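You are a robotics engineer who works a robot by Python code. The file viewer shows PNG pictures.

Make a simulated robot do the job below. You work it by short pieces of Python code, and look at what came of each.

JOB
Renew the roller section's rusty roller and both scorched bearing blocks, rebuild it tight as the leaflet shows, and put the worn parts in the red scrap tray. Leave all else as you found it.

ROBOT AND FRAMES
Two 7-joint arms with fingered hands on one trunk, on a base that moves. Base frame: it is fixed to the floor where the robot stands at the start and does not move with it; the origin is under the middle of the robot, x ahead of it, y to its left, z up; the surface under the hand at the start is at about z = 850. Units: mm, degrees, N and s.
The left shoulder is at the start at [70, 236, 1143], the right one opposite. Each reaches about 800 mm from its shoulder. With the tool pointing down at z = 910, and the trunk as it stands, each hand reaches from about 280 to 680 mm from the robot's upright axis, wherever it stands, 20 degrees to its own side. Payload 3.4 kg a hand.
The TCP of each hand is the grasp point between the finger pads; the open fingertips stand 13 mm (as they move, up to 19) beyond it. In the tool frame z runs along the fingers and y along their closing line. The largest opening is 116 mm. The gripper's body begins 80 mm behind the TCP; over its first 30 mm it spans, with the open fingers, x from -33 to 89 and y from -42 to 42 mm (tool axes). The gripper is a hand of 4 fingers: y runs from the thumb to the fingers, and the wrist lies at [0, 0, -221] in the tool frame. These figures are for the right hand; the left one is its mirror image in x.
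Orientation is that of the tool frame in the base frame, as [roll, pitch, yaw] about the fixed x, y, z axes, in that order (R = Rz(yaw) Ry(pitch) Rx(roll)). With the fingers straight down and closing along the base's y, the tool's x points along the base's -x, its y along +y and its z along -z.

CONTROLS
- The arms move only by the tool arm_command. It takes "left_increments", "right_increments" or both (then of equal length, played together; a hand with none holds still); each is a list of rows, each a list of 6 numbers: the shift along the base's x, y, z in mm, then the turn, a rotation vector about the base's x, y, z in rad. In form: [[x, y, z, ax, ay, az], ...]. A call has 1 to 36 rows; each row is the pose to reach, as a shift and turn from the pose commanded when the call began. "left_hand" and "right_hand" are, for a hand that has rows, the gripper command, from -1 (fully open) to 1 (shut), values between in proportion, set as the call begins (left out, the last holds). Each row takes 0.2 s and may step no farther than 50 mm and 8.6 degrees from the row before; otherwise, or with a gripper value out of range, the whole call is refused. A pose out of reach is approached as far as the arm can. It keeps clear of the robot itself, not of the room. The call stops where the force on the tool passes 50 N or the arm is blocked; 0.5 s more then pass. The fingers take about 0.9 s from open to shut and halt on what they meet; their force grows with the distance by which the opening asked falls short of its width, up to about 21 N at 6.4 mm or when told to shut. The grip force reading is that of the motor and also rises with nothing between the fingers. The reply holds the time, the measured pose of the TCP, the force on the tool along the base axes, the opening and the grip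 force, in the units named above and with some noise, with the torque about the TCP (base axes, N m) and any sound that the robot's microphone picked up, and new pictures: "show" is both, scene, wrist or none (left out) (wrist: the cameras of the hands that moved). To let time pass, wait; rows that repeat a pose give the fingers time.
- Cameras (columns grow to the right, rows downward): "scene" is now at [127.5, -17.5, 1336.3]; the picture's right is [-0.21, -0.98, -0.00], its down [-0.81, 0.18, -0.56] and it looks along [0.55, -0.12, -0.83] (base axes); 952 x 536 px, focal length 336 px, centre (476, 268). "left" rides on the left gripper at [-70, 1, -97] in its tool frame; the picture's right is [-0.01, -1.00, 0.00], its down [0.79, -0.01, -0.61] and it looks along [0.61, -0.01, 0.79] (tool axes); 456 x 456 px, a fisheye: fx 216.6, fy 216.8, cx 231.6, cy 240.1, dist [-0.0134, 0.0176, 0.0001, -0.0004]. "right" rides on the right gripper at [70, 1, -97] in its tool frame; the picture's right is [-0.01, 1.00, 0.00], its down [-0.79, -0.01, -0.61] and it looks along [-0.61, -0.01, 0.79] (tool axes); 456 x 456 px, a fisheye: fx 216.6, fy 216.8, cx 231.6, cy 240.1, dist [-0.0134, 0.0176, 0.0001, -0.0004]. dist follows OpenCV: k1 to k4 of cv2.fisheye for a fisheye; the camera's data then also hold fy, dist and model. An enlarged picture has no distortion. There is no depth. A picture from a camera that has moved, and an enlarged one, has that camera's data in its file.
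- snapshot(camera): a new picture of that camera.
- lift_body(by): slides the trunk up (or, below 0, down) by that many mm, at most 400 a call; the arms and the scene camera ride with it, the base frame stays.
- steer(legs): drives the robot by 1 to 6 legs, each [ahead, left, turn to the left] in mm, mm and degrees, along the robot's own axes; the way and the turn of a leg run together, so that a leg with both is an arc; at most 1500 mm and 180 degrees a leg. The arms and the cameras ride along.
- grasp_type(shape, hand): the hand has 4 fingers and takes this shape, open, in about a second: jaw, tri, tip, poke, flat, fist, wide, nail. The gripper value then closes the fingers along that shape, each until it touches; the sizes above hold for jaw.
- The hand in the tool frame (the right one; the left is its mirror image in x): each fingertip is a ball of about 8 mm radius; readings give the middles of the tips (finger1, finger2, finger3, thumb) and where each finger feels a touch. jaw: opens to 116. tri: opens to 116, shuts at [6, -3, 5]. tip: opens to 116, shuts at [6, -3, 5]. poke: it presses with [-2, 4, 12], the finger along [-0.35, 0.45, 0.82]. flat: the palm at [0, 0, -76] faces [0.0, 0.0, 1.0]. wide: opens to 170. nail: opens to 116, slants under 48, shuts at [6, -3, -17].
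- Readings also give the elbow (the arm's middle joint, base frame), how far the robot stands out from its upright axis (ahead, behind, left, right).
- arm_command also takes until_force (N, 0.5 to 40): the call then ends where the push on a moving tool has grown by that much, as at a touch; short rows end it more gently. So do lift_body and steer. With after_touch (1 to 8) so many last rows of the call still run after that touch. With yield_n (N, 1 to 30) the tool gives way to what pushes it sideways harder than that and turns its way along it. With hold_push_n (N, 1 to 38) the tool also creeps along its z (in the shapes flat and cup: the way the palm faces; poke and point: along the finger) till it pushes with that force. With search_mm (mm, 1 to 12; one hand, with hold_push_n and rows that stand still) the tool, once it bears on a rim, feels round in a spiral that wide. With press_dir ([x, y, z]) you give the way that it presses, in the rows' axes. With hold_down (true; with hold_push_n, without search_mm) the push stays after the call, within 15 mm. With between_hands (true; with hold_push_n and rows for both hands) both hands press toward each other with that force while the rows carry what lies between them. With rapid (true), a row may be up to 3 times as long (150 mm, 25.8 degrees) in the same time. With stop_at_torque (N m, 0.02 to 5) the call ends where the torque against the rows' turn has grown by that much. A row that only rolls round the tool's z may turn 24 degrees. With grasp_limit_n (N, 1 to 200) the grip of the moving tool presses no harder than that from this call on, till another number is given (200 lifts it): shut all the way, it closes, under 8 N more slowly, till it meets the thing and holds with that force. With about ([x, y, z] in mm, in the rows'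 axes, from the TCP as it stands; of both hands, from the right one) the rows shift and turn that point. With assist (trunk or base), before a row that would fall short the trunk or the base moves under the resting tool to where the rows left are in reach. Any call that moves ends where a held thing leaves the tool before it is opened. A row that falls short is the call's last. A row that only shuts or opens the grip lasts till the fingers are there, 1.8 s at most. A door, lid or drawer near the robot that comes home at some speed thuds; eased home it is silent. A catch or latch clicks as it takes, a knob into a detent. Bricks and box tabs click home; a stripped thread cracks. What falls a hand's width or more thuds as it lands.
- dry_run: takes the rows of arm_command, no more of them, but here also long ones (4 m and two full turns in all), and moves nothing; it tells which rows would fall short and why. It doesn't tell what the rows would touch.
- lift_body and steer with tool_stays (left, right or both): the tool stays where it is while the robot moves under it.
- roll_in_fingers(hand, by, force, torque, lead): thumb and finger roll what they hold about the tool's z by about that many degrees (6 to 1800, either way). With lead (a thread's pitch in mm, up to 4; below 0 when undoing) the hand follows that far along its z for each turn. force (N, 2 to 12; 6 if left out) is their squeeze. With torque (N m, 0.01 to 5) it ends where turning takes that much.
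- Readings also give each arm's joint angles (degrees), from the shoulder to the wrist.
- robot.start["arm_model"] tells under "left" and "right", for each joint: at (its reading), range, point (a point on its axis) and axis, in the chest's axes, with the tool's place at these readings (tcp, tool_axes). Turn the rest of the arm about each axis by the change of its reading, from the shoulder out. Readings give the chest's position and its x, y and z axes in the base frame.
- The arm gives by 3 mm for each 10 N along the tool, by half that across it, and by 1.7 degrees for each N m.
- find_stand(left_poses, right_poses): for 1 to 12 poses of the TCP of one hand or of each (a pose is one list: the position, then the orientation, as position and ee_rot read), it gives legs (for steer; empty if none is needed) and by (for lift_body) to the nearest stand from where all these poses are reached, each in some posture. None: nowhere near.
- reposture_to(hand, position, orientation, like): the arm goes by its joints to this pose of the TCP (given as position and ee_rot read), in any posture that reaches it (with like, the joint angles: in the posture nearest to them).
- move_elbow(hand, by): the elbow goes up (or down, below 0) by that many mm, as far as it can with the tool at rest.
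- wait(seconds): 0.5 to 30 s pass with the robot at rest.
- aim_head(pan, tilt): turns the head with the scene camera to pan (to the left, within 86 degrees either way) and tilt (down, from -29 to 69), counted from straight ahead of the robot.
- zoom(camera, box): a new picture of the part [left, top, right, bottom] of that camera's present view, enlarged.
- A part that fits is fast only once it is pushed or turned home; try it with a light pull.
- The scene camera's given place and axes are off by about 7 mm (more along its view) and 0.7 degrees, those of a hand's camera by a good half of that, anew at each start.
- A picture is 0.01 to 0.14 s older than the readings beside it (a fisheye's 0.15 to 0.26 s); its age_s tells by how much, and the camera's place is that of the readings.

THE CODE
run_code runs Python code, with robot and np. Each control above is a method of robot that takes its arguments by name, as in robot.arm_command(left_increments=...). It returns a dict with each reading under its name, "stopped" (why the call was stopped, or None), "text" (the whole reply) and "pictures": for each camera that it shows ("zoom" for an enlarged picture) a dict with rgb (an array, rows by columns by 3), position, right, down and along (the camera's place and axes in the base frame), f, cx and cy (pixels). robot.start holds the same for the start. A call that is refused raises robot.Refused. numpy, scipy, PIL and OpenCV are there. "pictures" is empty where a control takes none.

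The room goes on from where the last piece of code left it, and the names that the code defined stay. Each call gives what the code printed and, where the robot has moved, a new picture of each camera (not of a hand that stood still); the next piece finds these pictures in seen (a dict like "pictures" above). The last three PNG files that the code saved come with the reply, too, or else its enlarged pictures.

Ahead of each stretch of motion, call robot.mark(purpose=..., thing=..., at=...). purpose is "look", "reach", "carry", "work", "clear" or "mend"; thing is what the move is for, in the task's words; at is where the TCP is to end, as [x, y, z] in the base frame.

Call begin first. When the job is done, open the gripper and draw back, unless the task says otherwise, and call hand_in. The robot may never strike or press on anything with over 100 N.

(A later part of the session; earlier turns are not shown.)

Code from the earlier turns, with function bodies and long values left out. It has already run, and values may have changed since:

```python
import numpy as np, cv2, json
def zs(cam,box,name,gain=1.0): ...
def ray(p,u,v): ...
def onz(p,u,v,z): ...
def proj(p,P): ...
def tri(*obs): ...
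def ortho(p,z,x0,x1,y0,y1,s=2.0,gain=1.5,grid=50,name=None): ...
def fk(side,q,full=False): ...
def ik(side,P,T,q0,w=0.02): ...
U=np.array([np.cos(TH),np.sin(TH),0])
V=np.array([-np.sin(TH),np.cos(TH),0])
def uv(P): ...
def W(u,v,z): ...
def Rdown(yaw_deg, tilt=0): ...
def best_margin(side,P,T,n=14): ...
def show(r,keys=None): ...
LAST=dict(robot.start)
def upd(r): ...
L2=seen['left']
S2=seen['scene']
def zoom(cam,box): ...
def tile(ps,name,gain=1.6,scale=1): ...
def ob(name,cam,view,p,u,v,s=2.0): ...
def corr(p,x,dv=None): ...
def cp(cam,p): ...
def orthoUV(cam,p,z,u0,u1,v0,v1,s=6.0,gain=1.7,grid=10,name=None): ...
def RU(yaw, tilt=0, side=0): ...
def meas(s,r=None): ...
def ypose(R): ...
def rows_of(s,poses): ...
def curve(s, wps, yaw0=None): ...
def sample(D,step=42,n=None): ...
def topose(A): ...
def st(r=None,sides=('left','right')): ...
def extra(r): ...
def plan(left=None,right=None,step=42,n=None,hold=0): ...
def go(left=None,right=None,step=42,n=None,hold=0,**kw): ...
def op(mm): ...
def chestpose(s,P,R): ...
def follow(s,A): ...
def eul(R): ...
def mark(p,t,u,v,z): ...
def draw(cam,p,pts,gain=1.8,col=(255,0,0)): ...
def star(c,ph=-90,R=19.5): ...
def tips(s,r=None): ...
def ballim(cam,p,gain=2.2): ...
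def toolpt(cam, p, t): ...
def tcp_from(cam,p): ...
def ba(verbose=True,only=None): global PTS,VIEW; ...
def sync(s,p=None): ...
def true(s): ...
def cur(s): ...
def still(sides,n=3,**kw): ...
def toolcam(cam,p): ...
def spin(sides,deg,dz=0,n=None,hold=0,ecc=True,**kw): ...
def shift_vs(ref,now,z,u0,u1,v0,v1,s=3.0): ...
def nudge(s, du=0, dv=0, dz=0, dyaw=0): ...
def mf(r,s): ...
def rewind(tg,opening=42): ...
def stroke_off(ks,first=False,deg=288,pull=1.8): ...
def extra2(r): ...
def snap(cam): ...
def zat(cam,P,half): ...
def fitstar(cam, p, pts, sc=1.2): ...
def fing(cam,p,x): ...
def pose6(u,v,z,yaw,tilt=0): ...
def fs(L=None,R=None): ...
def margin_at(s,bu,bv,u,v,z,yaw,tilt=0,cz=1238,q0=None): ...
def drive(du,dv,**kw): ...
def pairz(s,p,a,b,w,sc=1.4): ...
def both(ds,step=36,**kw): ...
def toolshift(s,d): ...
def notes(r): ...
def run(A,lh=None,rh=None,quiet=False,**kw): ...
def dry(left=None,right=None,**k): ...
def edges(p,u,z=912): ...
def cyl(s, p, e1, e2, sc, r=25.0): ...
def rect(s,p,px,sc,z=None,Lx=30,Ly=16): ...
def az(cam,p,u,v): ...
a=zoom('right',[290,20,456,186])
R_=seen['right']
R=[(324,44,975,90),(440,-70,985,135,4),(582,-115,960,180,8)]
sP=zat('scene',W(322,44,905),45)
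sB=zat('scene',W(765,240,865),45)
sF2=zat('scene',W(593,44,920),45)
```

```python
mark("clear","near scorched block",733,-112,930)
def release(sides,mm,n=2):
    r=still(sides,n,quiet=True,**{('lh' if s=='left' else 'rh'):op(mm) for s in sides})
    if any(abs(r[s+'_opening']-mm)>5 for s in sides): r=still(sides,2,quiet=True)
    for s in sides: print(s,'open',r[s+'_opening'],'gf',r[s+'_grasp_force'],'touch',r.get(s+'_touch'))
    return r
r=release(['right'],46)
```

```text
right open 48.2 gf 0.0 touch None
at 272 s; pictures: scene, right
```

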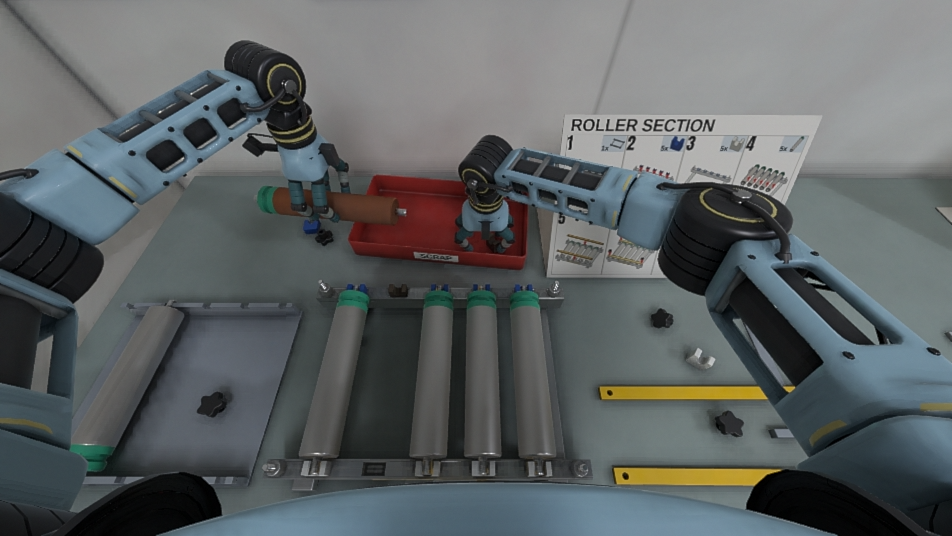

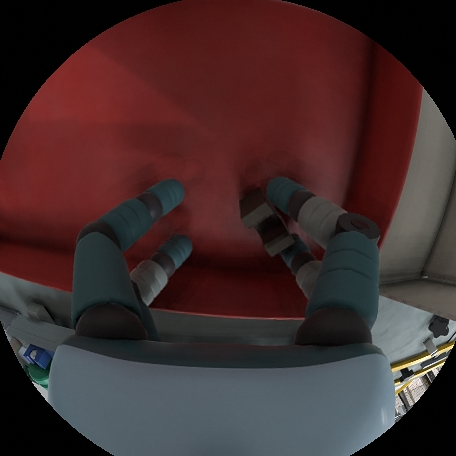

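```python
cr=cur('right')
r=go(right=[(cr[0]-5,cr[1]+3,925,180,8)],step=20,quiet=True);print(r.get('right_touch'))
mark("reach","far scorched block",612,43,922)
R=[(705,-100,965,150,5),(612,43,965,0,0)]
if r.get('right_touch') is None and dry(right=R):
    r=go(right=R)
    rb=zoom('right',[185,130,275,220]);tile([rb],'a.png',2.4,1.6)
```

```text
None
23 rows: ['right hand would fall short: row 23 (row 23: joint 7 at its end (1 is at the shoulder); short by 1.0 mm and 23.0 degrees; another posture of the arm reaches the last pose; with assist the robot looks for a place from which the rows are in reach)']
at 273 s; pictures: scene, right
```

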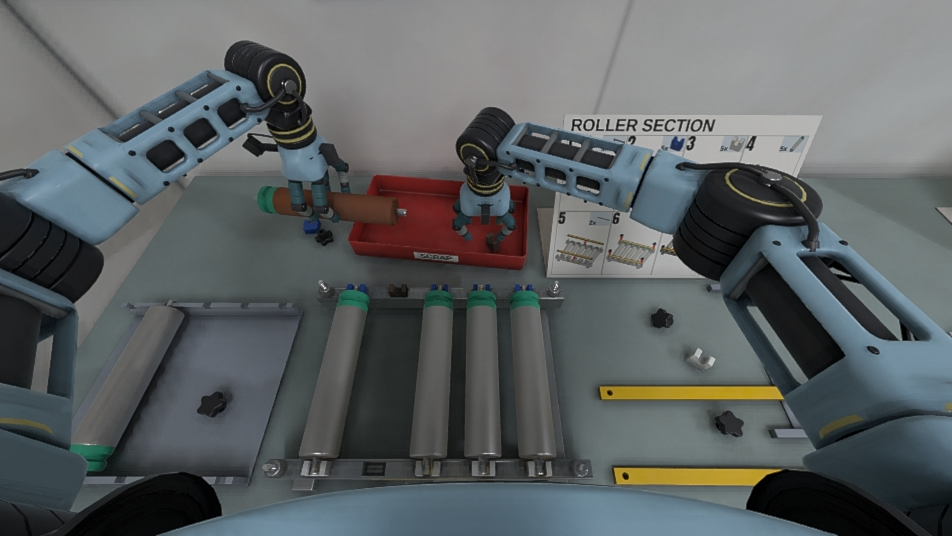

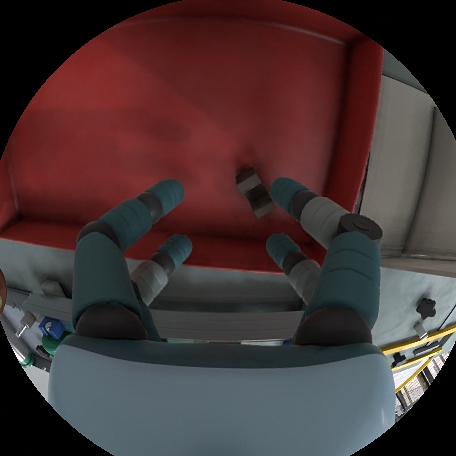

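```python
mark("reach","far scorched block",574,43,922)
R=[(705,-100,965,180,5),(574,43,962,180,0)]
if dry(right=R):
    r=go(right=R)
    rb=zoom('right',[185,125,275,215]);tile([rb],'a.png',2.4,1.6)
```

```text
7 rows: ['every row is in reach']
R uvz [574.8  41.3 962.3] ypr [-1.797e+02  0.000e+00 -1.000e-01] err [ 0.8 -1.7  0.3] F [-0.2  0.4  1.2] T [ 0.02  0.04 -0.04] open 46.1 gf 0.0 q [ 81 -11 -89  72 -99  90  -8]
at 275 s; pictures: scene, right, a.png
```

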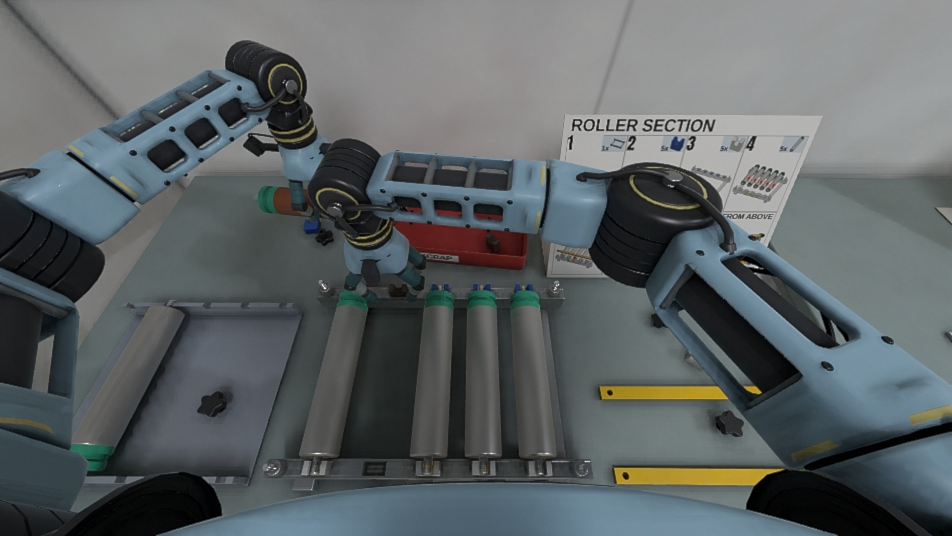

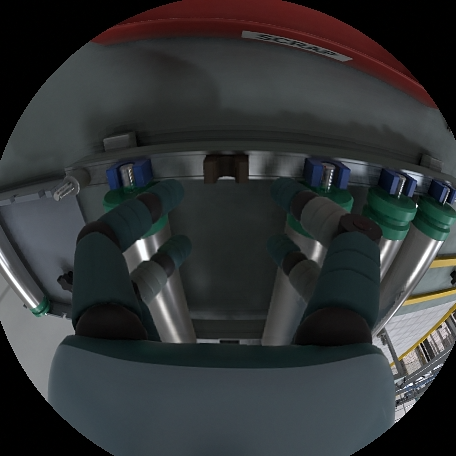

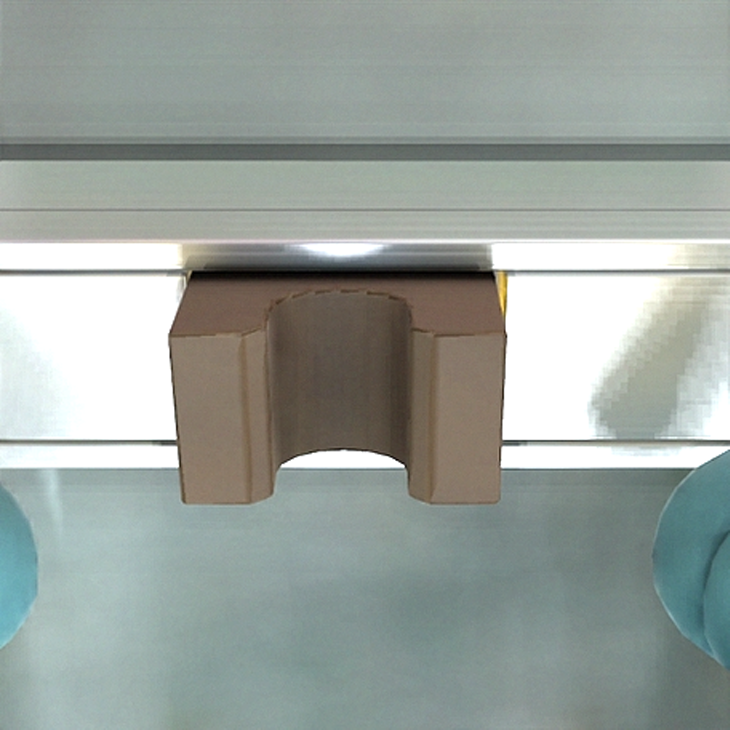

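```python
c,a=rect('right',rb,[(168,335),(506,335),(500,503),(183,504)],1.6)
cr=cur('right');d=toolshift('right',[c[0]-19,c[1],0]);z=cr[2]-c[2]-0.5
r=go(right=[(cr[0]+d[0],cr[1]+d[1],cr[2]-20,180),(cr[0]+d[0],cr[1]+d[1],z,180)],step=10,rh=op(42),until_force=5)
if not r['stopped']:
    fb1=zoom('right',[175,135,285,245])
    r=still(['right'],1,rh=1,grasp_limit_n=14);print(r['right_fingertips'])
    FPOCK=cur('right').copy();print(FPOCK)
    fb2=zoom('right',[175,135,285,245])
    mark("carry","far scorched block",740,-30,885)
    r=go(right=[(*FPOCK[:2],FPOCK[2]+25,180)],step=5,hold=1,until_force=10)
    fb3=zoom('right',[175,135,285,245]);tile([fb1,fb2,fb3],'a.png',2.4)
```

```text
centre [16.3 -1.5 39.7] sides [30.1 15.6 30.2 15.7] angle -89.6
R uvz [572.7  45.6 923. ] ypr [-179.7   -0.    -0. ] err [1.4 1.1 1.2] F [-0.8 -0.  -0.1] T [ 0.   -0.01 -0.01] open 41.5 gf 0.0 q [  78  -11  -93   70 -101   86   -8]
   right_mean force [-0.1  0.   0.1]
   right_touch [None, None, None, [18.3, -12.4, 4.3]]
R uvz [572.8  45.5 923. ] ypr [-179.7   -0.    -0. ] err [1.5 1.  1.2] F [-0.8 -0.1 -0.4] T [ 0.02 -0.   -0.05] open 17.9 gf 0.0 q [  78  -11  -93   70 -101   86   -8]
[[19.4, 25.5, 5.0], [-18.5, 10.9, 5.7], [-18.7, -10.3, 4.7], [18.5, -19.9, 5.4]]
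[571.27065552  44.47042663 921.75256343 180.          -0.
  -0.        ]
   right_touch [[19.2, 18.7, 4.0], None, None, [17.9, -11.8, 4.3]]
R uvz [573.7  45.7 947.3] ypr [-1.797e+02 -0.000e+00  1.000e-01] err [2.4 1.2 0.5] F [ 0.2  0.5 -0.7] T [0.01 0.05 0.  ] open 15.6 gf 14.0 q [  80  -11  -91   71 -100   88   -8]
at 281 s; pictures: scene, right, a.png
```

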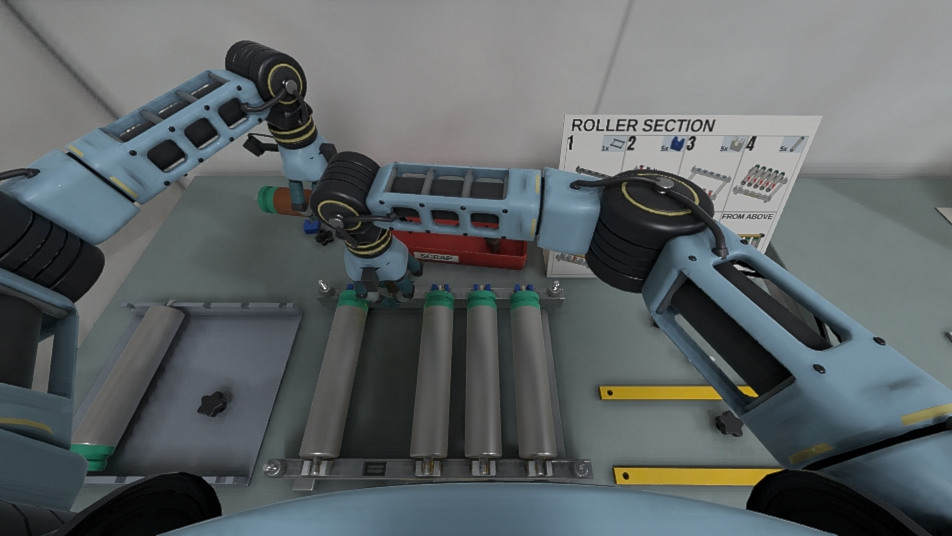

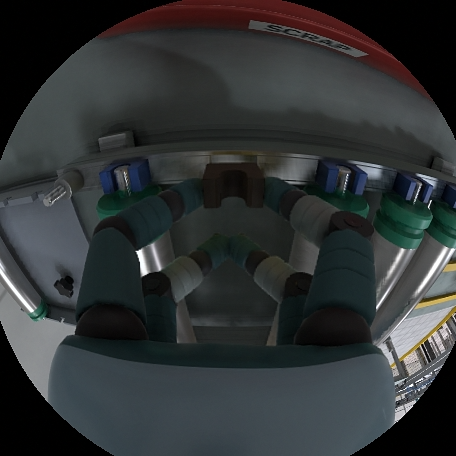

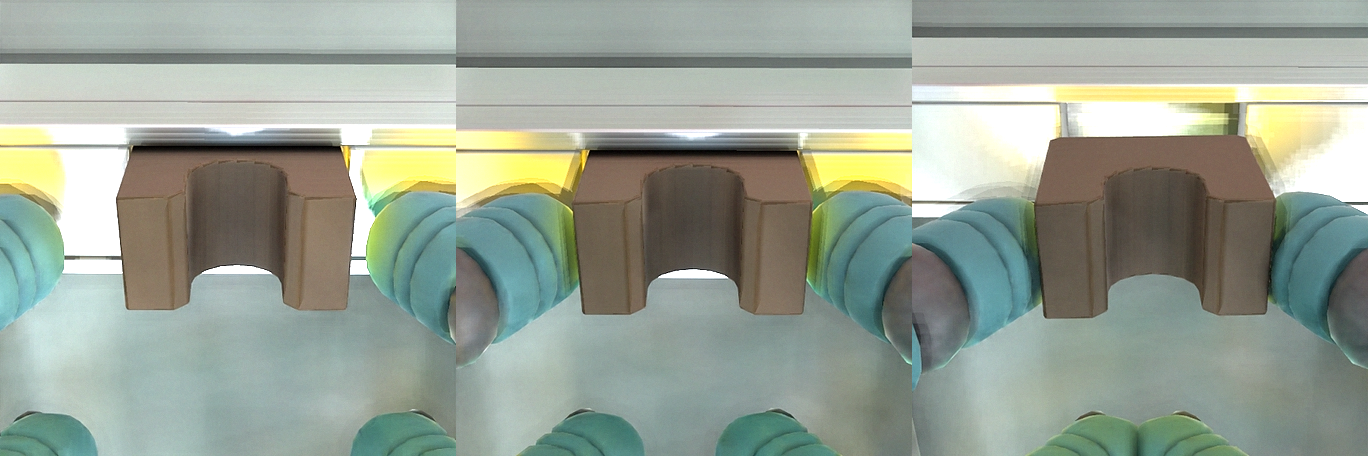

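```python
cr=cur('right')
R=[(600,30,965,180,2),(715,-45,955,180,10),(733,-52,893,180,12)]
if dry(right=R):
    r=go(right=R,quiet=True)
    r=go(right=[(733,-52,868,180,12)],step=4,until_force=2.5)
    mark("clear","far scorched block",733,-52,930)
    r=release(['right'],44)
```

```text
7 rows: ['every row is in reach']
STOPPED: stopped in row 7 (right hand): the force on the tool changed by as much as was asked; the commanded pose now lies on the row's line, as far along as the tool got
   right_touch [[19.1, 17.1, 4.2], None, None, [18.2, -12.6, 5.6]]
R uvz [734.8 -50.6 876.7] ypr [-179.6   12.3   -0. ] err [0. 0. 0.] F [0.5 0.6 0.8] T [-0.02 -0.05  0.  ] open 14.8 gf 14.3 q [  77   -3  -96   54 -109   72  -29]
right open 43.3 gf 0.0 touch None
at 287 s; pictures: scene, right
```

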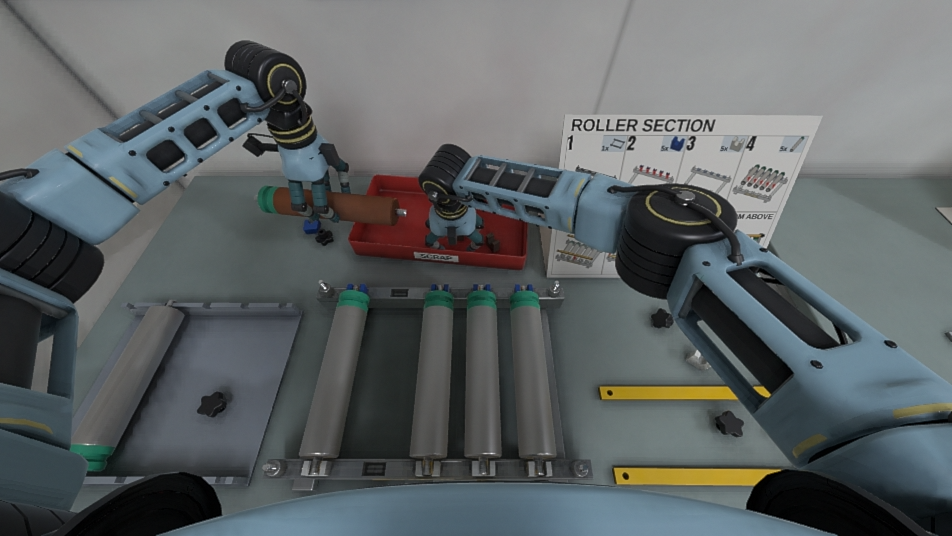

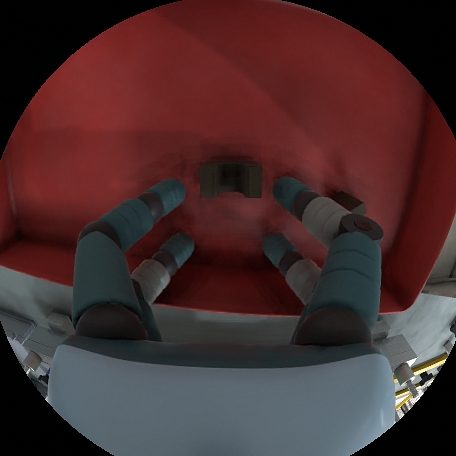

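```python
cr=cur('right')
r=go(right=[(cr[0]-8,cr[1],930,180,12),(690,-80,985,180,8),(540,-300,1010,180,0)],quiet=True)
mark("carry","rusty roller",818,-16,886)
r=drive(45,0)
nudge('left',-1,0,-1.5)
L=[(812,10,985,83.3,8),(818,-16,950,83.3,10),(818,-16,903,83.3,10)]
if dry(left=L):
    r=go(left=L,step=30)
    a=zat('scene',W(800,-20,890),75);tile([a],'a.png',1.8,1.2)
```

```text
base [219. -99.   0.] -23.6 None
  > left_touch: [[-19.2, 25.3, 5.0], [19.1, 24.7, 5.5], [18.6, -24.8, 4.6], [-18.0, -25.3, 4.9]]
L uvz [775.9 167.9 991.7] ypr [83.2 -0.2  0.1] err [-2.8 -0.1 -0.3] F [-0.1  0.5 -6. ] T [0.02 0.01 0.01] open 44.0 gf 21.1 q [ 81  44 -79  77 -98  93  26]
R uvz [ 582.8 -302.8 1010.3] ypr [ 1.8e+02 -3.0e-01  1.0e-01] err [-2.9 -1.9  0.3] F [ 1.2 -0.5 -0.3] T [ 0.01  0.02 -0.01] open 43.3 gf 0.1 q [ 85  64 -84 131 -91  92 -24]
8 rows: ['every row is in reach']
   left_touch [[-19.3, 25.2, 5.0], [19.6, 24.6, 5.3], [18.4, -24.0, 5.8], [-18.7, -25.6, 5.0]]
L uvz [814.1 -15.9 904.3] ypr [83.6 10.   0.3] err [-3.9  0.1  1.3] F [-0.3 -0.6 -5.8] T [ 0.01 -0.01 -0.02] open 43.7 gf 20.7 q [  75   16  -85   64 -111   77   42]
at 295 s; pictures: scene, right, left, a.png
```

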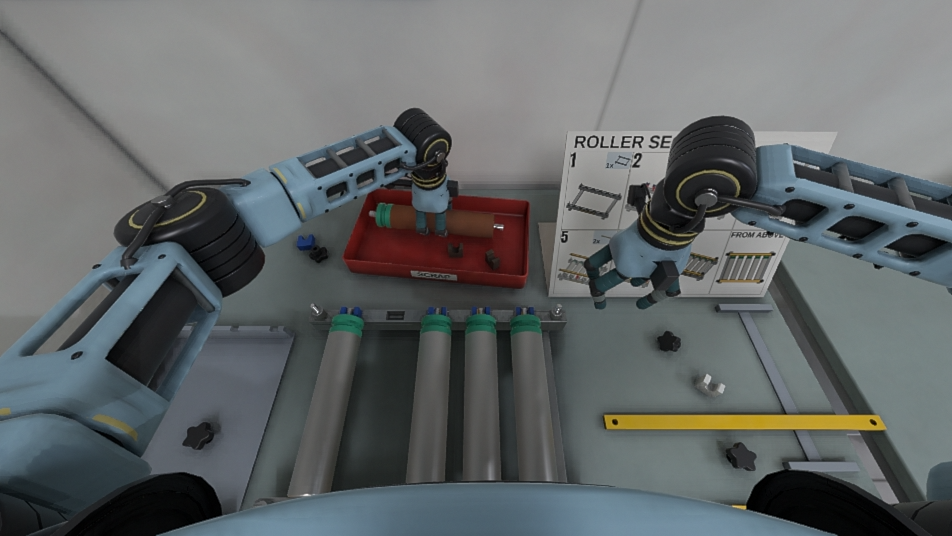

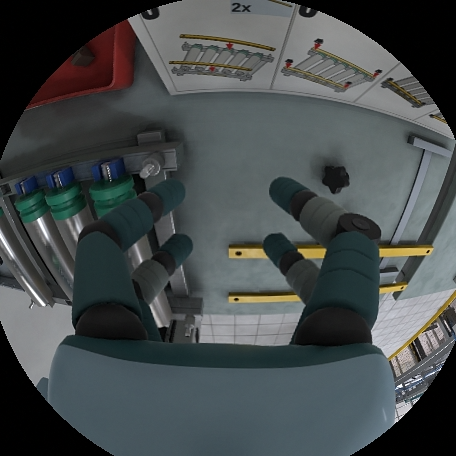

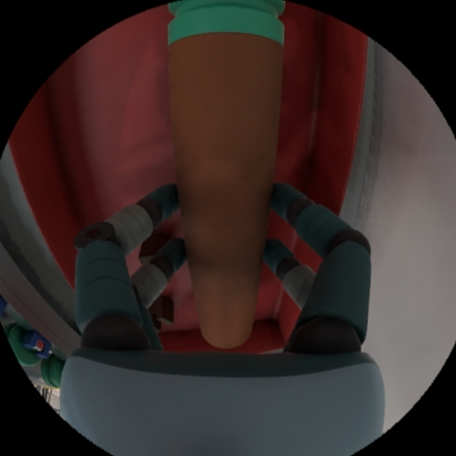

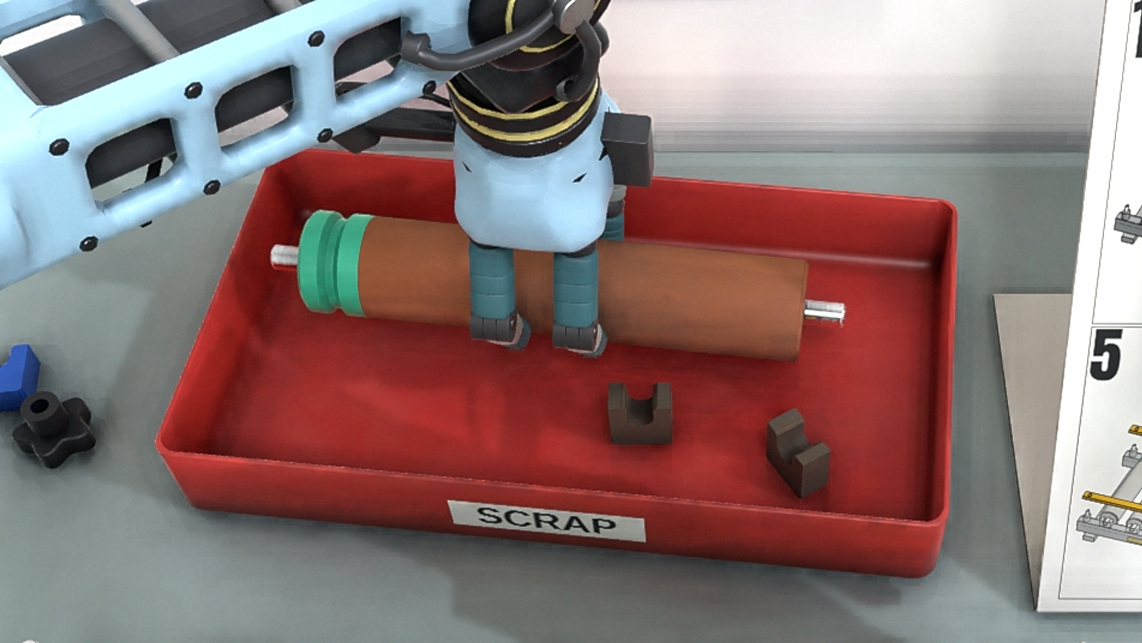

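```python
r=go(left=[(819,-22,890,83.3,10),(819,-22,878,83.3,10)],step=4,until_force=5)
mark("clear","rusty roller",810,-15,960)
r=release(['left'],60)
```

```text
STOPPED: stopped in row 8 (left hand): the force on the tool changed by as much as was asked; the commanded pose now lies on the row's line, as far along as the tool got
   left_touch [[-18.8, 24.5, 5.3], [19.3, 24.9, 5.3], [19.2, -24.7, 4.1], [-18.9, -25.0, 5.1]]
L uvz [814.7 -23.5 886.1] ypr [83.6  9.9 -0.1] err [0. 0. 0.] F [ 0.3 -0.5 -3.5] T [-0.13 -0.    0.02] open 43.6 gf 20.8 q [  73   14  -86   61 -112   75   42]
left open 60.7 gf 0.1 touch None
at 298 s; pictures: scene, left
```

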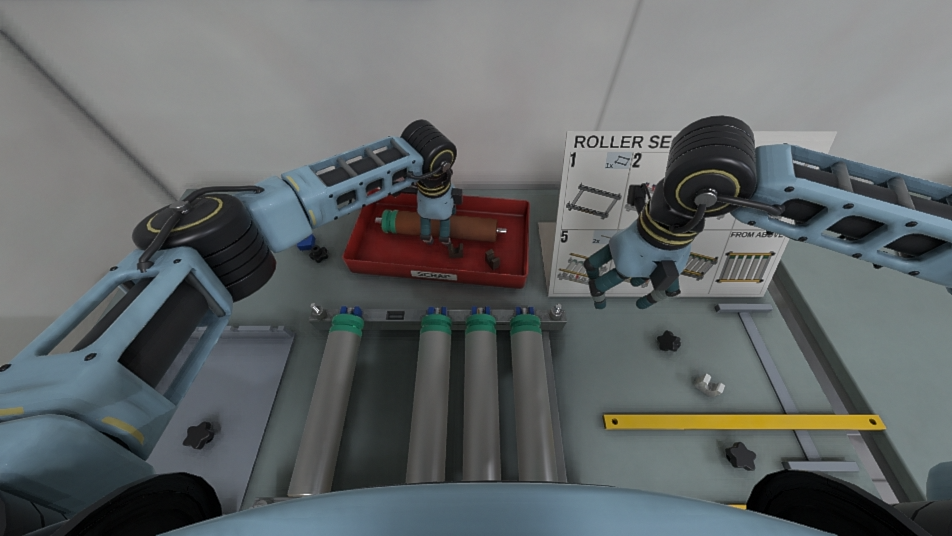

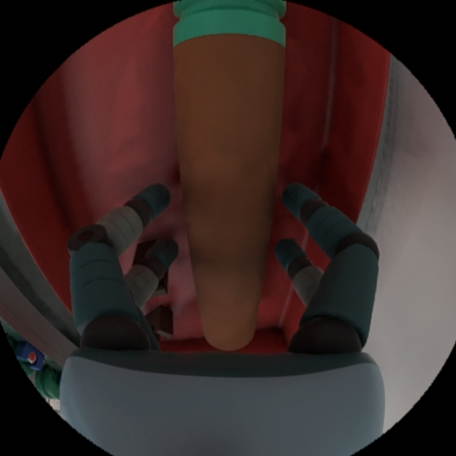

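```python
a=zat('scene',W(765,240,865),45)
tile([orthoUV('scene',sB,877,715,815,190,290,s=4.5,gain=2.4),orthoUV('scene',sB,867,715,815,190,290,s=4.5,gain=2.4),orthoUV('scene',a,862,715,815,190,290,s=4.5,gain=2.4)],'a.png',1)
print(uv(onz(cp('scene',sB),472,260,877)))
```

```text
[759.3 235.4 877. ]
at 298 s; pictures: a.png
```

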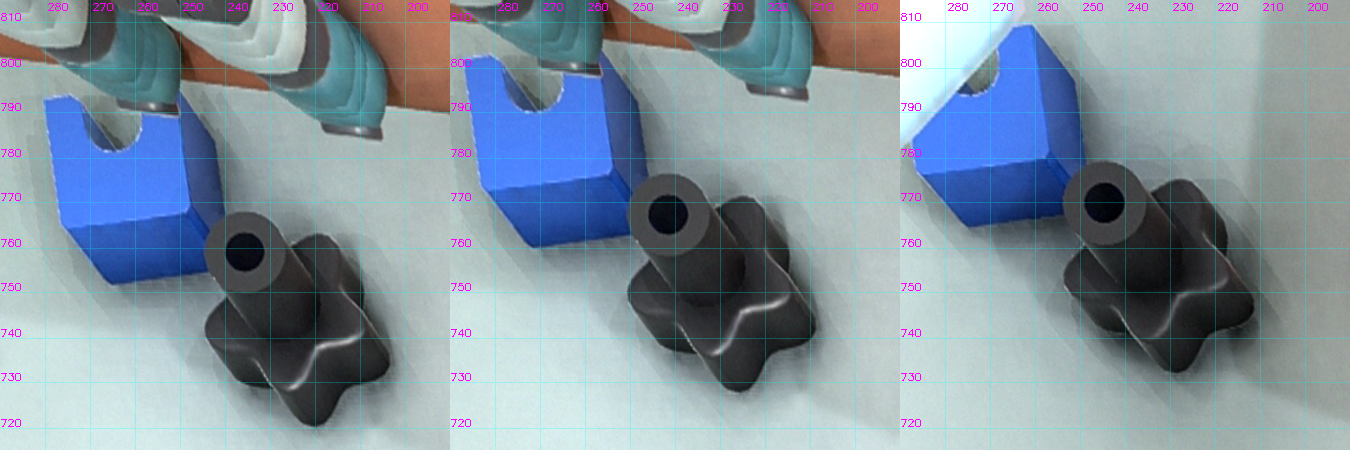

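```python
mark("mend","far left star knob",759.3,216.4,876)
cl=cur('left')
L=[(cl[0]-6,cl[1],925,83.5,10),(800,0,965,84,8),(765,190,960,89,1),(759.3,216.4,920,90,0)]
if dry(left=L):
    r=go(left=L,lh=op(34))
    kb=zoom('left',[170,120,290,240]);tile([kb],'a.png',2.6,1.6)
```

```text
9 rows: ['every row is in reach']
L uvz [762.4 216.2 920.7] ypr [89.8 -0.4  0.6] err [ 3.1 -0.2  0.7] F [-0.7 -0.6  0.8] T [ 0.01 -0.02 -0.03] open 33.4 gf 0.0 q [  73   49  -80   77 -100   85   27]
at 302 s; pictures: scene, left, a.png
```

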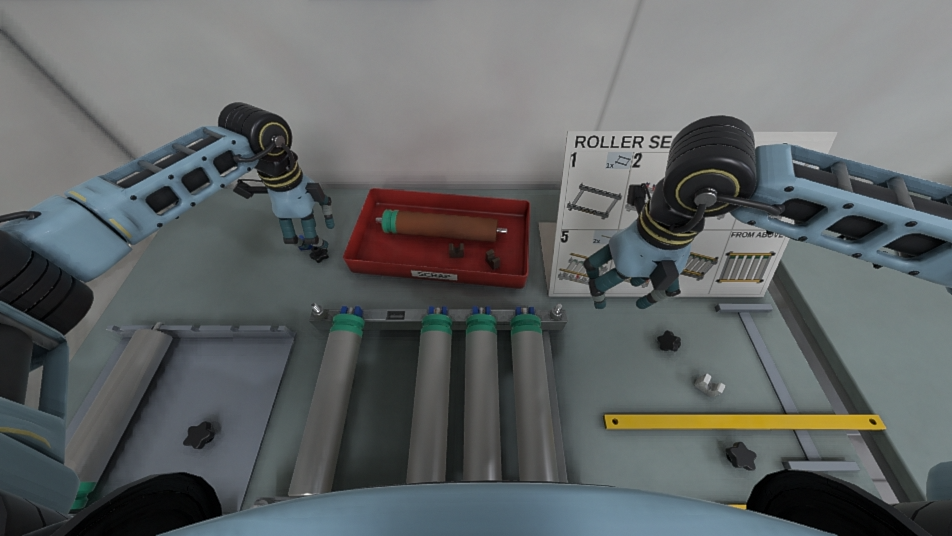

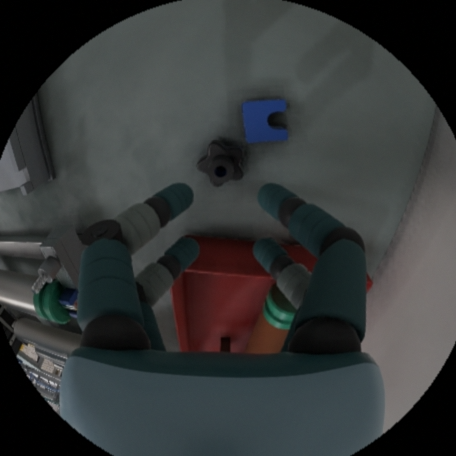

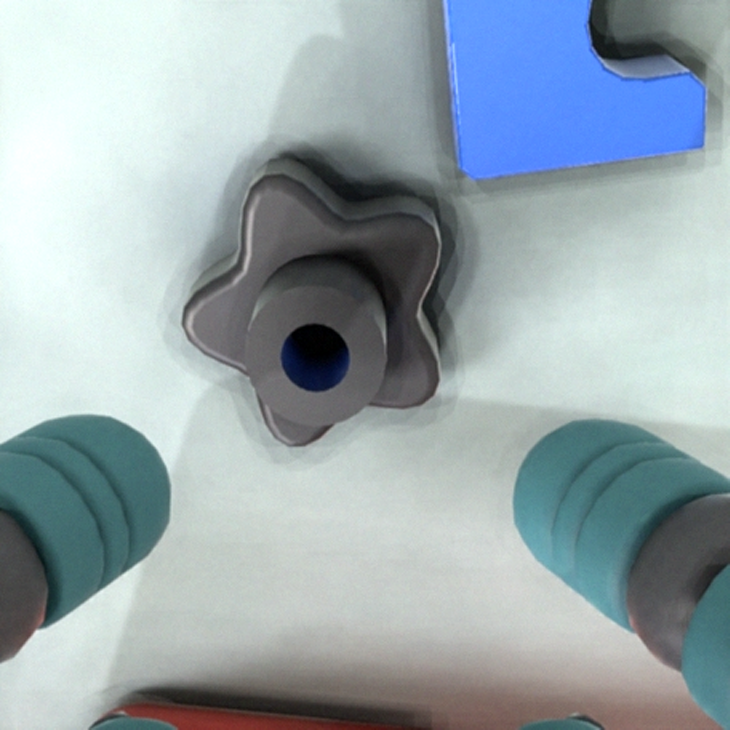

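```python
q=toolcam('left',kb)
h=onz(q,315/1.6,357/1.6,43.7);print(h,pairz('left',kb,(246,357),(386,357),18,1.6))
lob=[onz(q,a/1.6,b/1.6,59) for a,b in[(186,325),(268,177),(432,228),(432,397),(295,445)]];cen=np.mean(lob,0);print(cen,[round(float(np.degrees(np.arctan2(p[1]-cen[1],p[0]-cen[0]))),1) for p in lob])
bb=zoom('left',[220,75,310,165])
nudge('left',2.5,0,0.7)
cl=cur('left');d=toolshift('left',[h[0]+19,h[1],0])
r=go(left=[(cl[0]+d[0],cl[1]+d[1],900,90),(cl[0]+d[0],cl[1]+d[1],876.5,90)],step=10,lh=op(32),until_force=4)
kb2=zoom('left',[170,130,290,250]);tile([kb2,bb],'a.png',2.6,1.4)
```

```text
[-18.85285245   4.79515768  43.7       ] [-18.    4.8  46.2]
[-18.55398887   4.44635423  59.        ] [87.2, 159.6, -129.7, -55.1, 13.6]
L uvz [756.6 217.5 876.4] ypr [89.8 -0.4  0.6] err [-0.4  1.2 -0.1] F [ 0.5  0.4 -1.2] T [ 0.01 -0.03  0.  ] open 32.1 gf 0.0 q [  69   48  -81   75 -102   80   26]
at 304 s; pictures: scene, left, a.png
```

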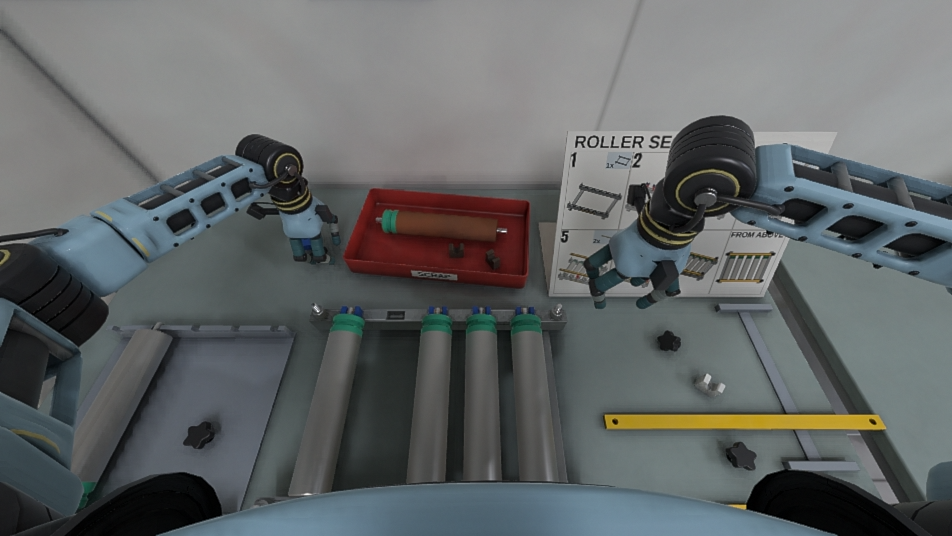

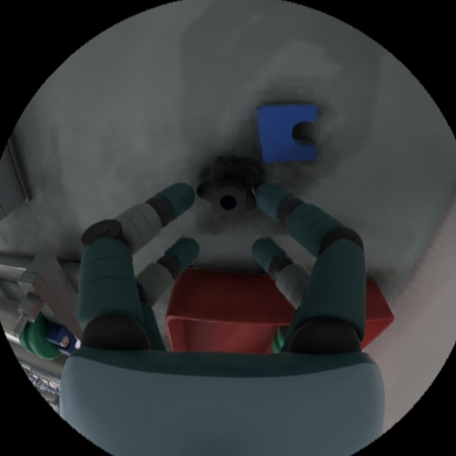

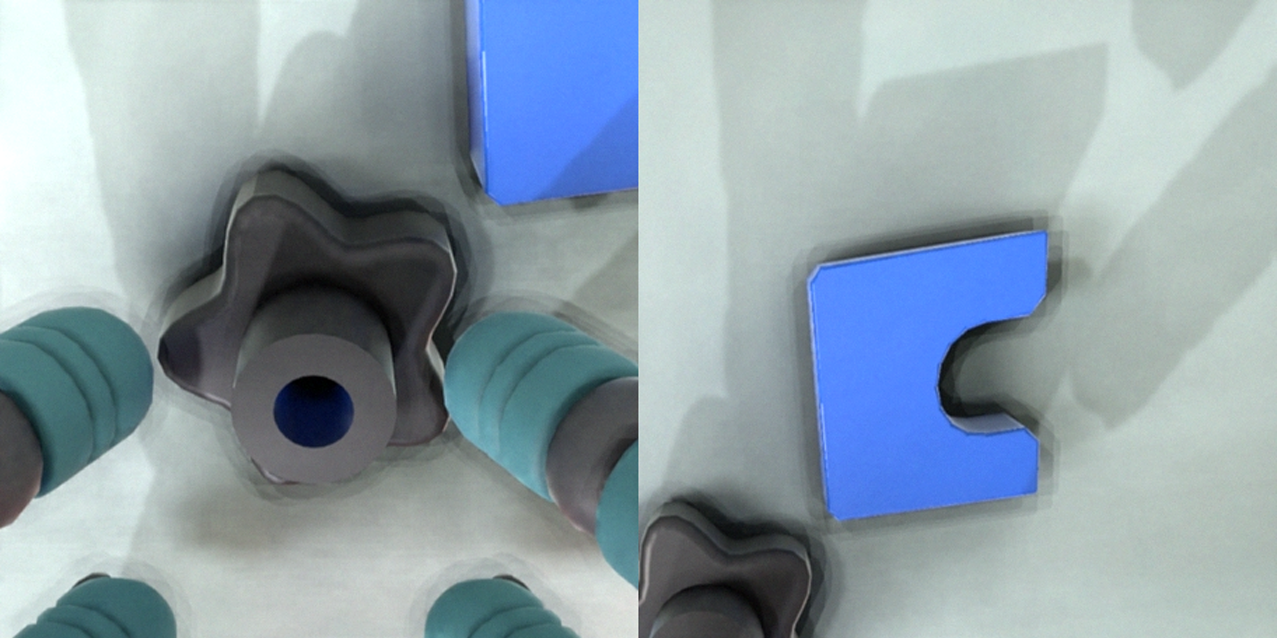

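```python
h=pairz('left',kb2,(232,408),(397,408),18,1.4);print(h,onz(toolcam('left',kb2),314/1.4,410/1.4,-0.5))
h=onz(toolcam('left',kb2),314/1.4,410/1.4,0.3)
cl=cur('left');d=toolshift('left',[h[0]+19,h[1],0]);print(d)
if np.linalg.norm(d)>1.0: r=run({'left':np.array([cl+np.r_[d[0],d[1],0,0,0,0]])},quiet=True)
def grip(sides,N):
    hk={('lh' if s=='left' else 'rh'):1 for s in sides}
    r=still(sides,1,quiet=True,grasp_limit_n=N,**hk)
    if min(r[s+'_grasp_force'] for s in sides)<0.5*min(N,20): r=still(sides,3,quiet=True)
    for s in sides: print(s,'gf',r[s+'_grasp_force'],'tips',r[s+'_fingertips'],'touch',r.get(s+'_touch'))
    return r
r=grip(['left'],12)
kb3=zoom('left',[170,130,290,250]);tile([kb3],'a.png',2.6,1.4)
print(uv(tri((cp('scene',S2),585,70),(cp('scene',seen['scene']),567,131))[0]))
cl=cur('left')
L=[(*cl[:2],930,90,0,0),(700,120,1040,90,0,-35),(610,-80,1109,90,0,-90)];R=[(590,-260,1040,200,0,30),(610,-160,1090,249.5,0,90)]
dry(left=L,right=R);dry(left=L,right=R+[(610,-105,1090,249.5,0,90)])
```

```text
[-17.4  -1.5   0.8] [-17.82782397  -1.45273627  -0.5       ]
[ 1.4402894  -1.59496453  0.        ]
left gf 11.2 tips [[-18.6, 18.3, 4.8], [18.5, 6.6, 3.4], [19.4, -4.0, 4.5], [-18.0, -15.2, 4.1]] touch [[-20.0, 18.8, 12.6], None, None, [-13.8, -16.0, 11.7]]
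[ 801.3 -236.4 1120. ]
15 rows: ['every row is in reach']
17 rows: ['every row is in reach']
at 307 s; pictures: scene, left, a.png
```

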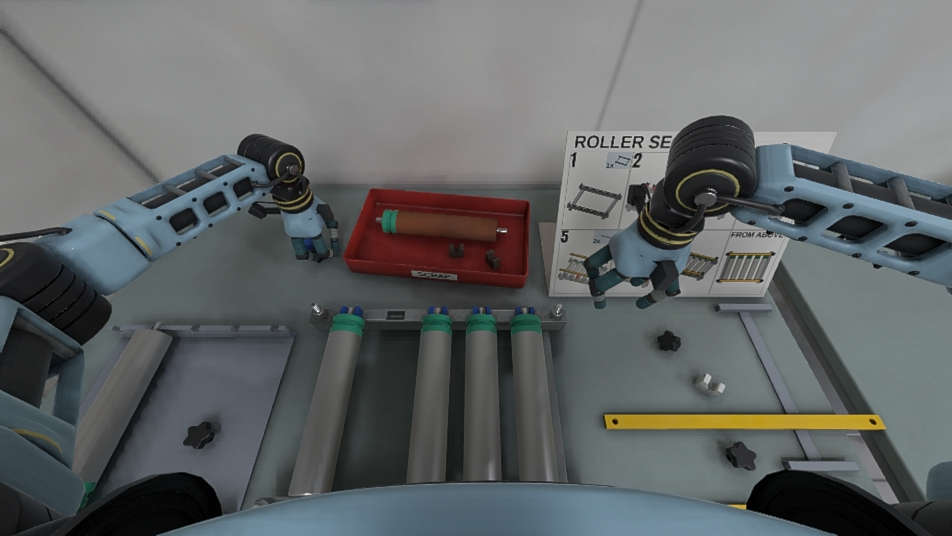

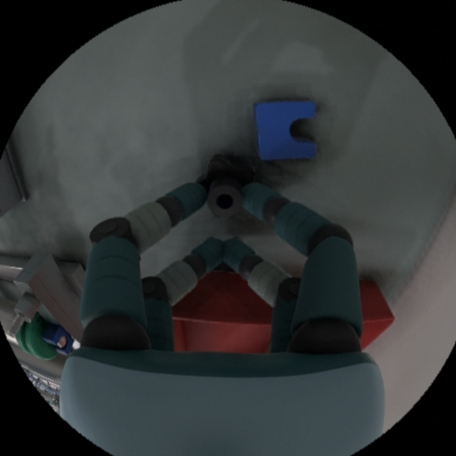

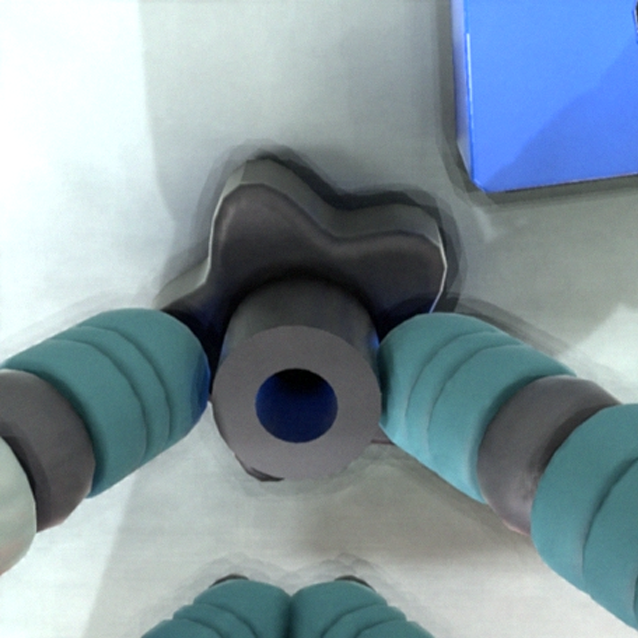

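```python
cl=cur('left')
r=run({'left':np.array([cl+np.r_[0,0,2.5,0,0,0]]*4)},lh=1)
print(r['left_fingertips'])
kb3=zoom('left',[170,130,290,250]);tile([kb3],'a.png',2.6,1.4)
```

```text
left_mean force [-0.2 -0.2 -0.1]
   left_touch [[-20.7, 19.1, 13.2], None, None, [-14.9, -16.8, 11.7]]
L uvz [758.1 215.6 878.8] ypr [89.8 -0.3  0.6] err [-0.4  1.  -0.2] F [0.6 0.1 0.3] T [0.02 0.02 0.01] open 11.3 gf 11.8 q [  69   48  -81   75 -102   80   26]
[[-18.6, 18.3, 4.8], [18.5, 6.6, 3.4], [19.4, -4.0, 4.5], [-18.0, -15.2, 4.1]]
at 308 s; pictures: scene, left, a.png
```

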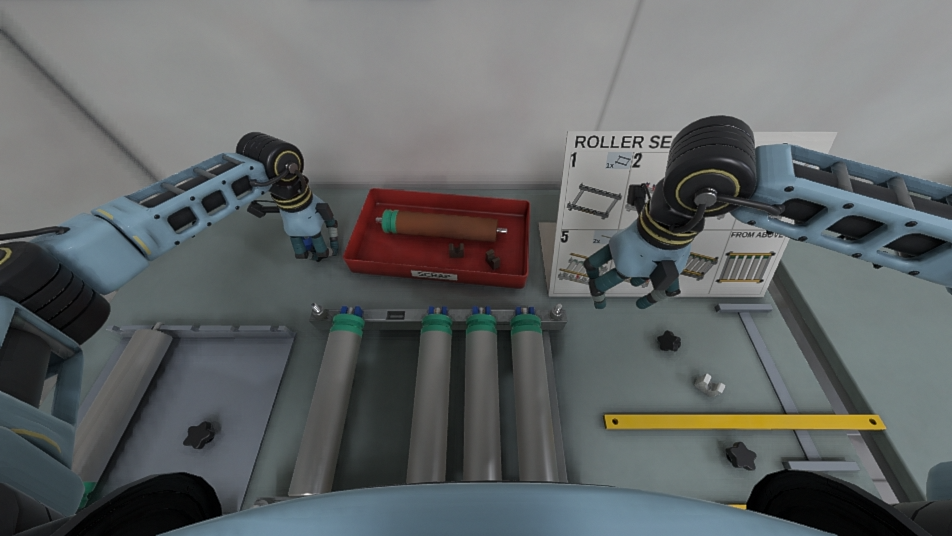

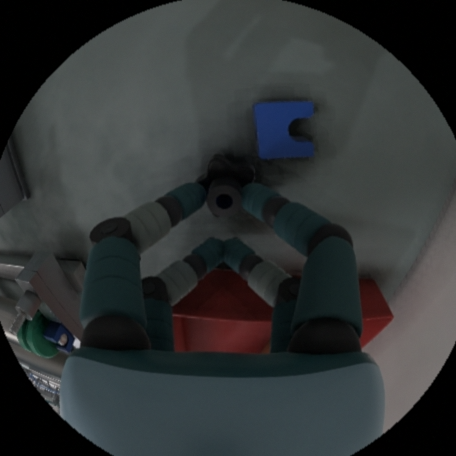

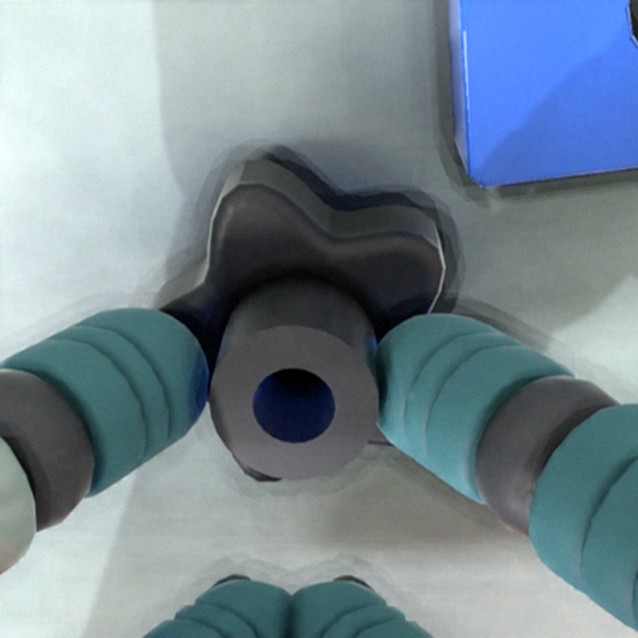

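```python
r=still(['left'],3,lh=1,grasp_limit_n=200);print(r['left_fingertips'])
kb3=zoom('left',[170,130,290,250]);tile([kb3],'a.png',2.6,1.4)
```

```text
left_mean force [-0.2  0.  -0.2]
   left_touch [[-19.6, 17.9, 13.8], None, None, [-13.1, -15.7, 11.9]]
L uvz [758.1 215.6 878.8] ypr [89.8 -0.3  0.6] err [-0.4  1.  -0.2] F [0.5 0.6 0.1] T [0.   0.02 0.02] open 11.1 gf 21.0 q [  69   48  -81   75 -102   80   26]
[[-18.6, 18.3, 4.8], [19.0, 6.4, 4.2], [18.7, -2.5, 4.2], [-18.0, -15.2, 4.1]]
at 309 s; pictures: scene, a.png
```

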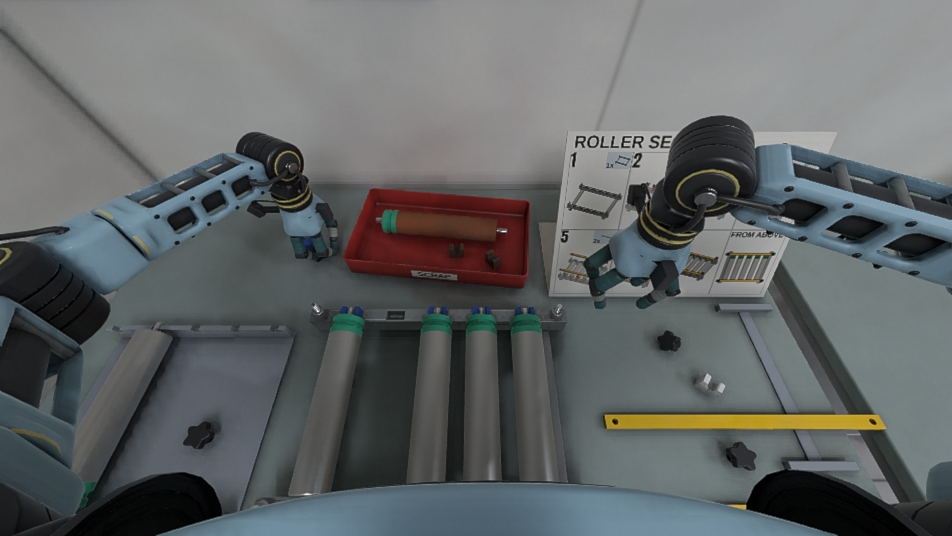

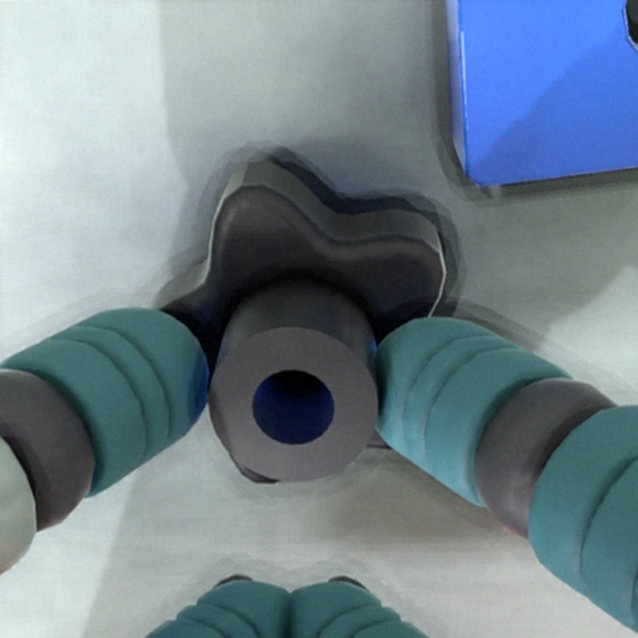

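```python
cl=cur('left')
r=run({'left':np.array([cl+np.r_[0,0,-2.3,0,0,0]]*2)},quiet=True)
cl=cur('left')
r=run({'left':np.array([cl,cl,cl+np.r_[0,0,3.0,0,0,0],cl+np.r_[0,0,3.0,0,0,0]])},lh=op(30))
r=grip(['left'],14)
kb3=zoom('left',[170,130,290,250]);tile([kb3],'a.png',2.6,1.4)
```

```text
L uvz [756.4 214.6 878.6] ypr [89.8 -0.3  0.6] err [-2.1 -0.1 -1.1] F [-0.7  0.6 -0.5] T [-0.01  0.02 -0.01] open 30.3 gf 0.1 q [  69   48  -81   75 -102   80   27]
left gf 13.3 tips [[-19.2, 17.3, 5.4], [19.1, 7.0, 6.2], [18.8, -7.3, 4.8], [-19.3, -14.4, 4.2]] touch [[-19.1, 10.0, 4.7], None, None, [-19.1, -6.6, 3.4]]
at 313 s; pictures: scene, a.png
```

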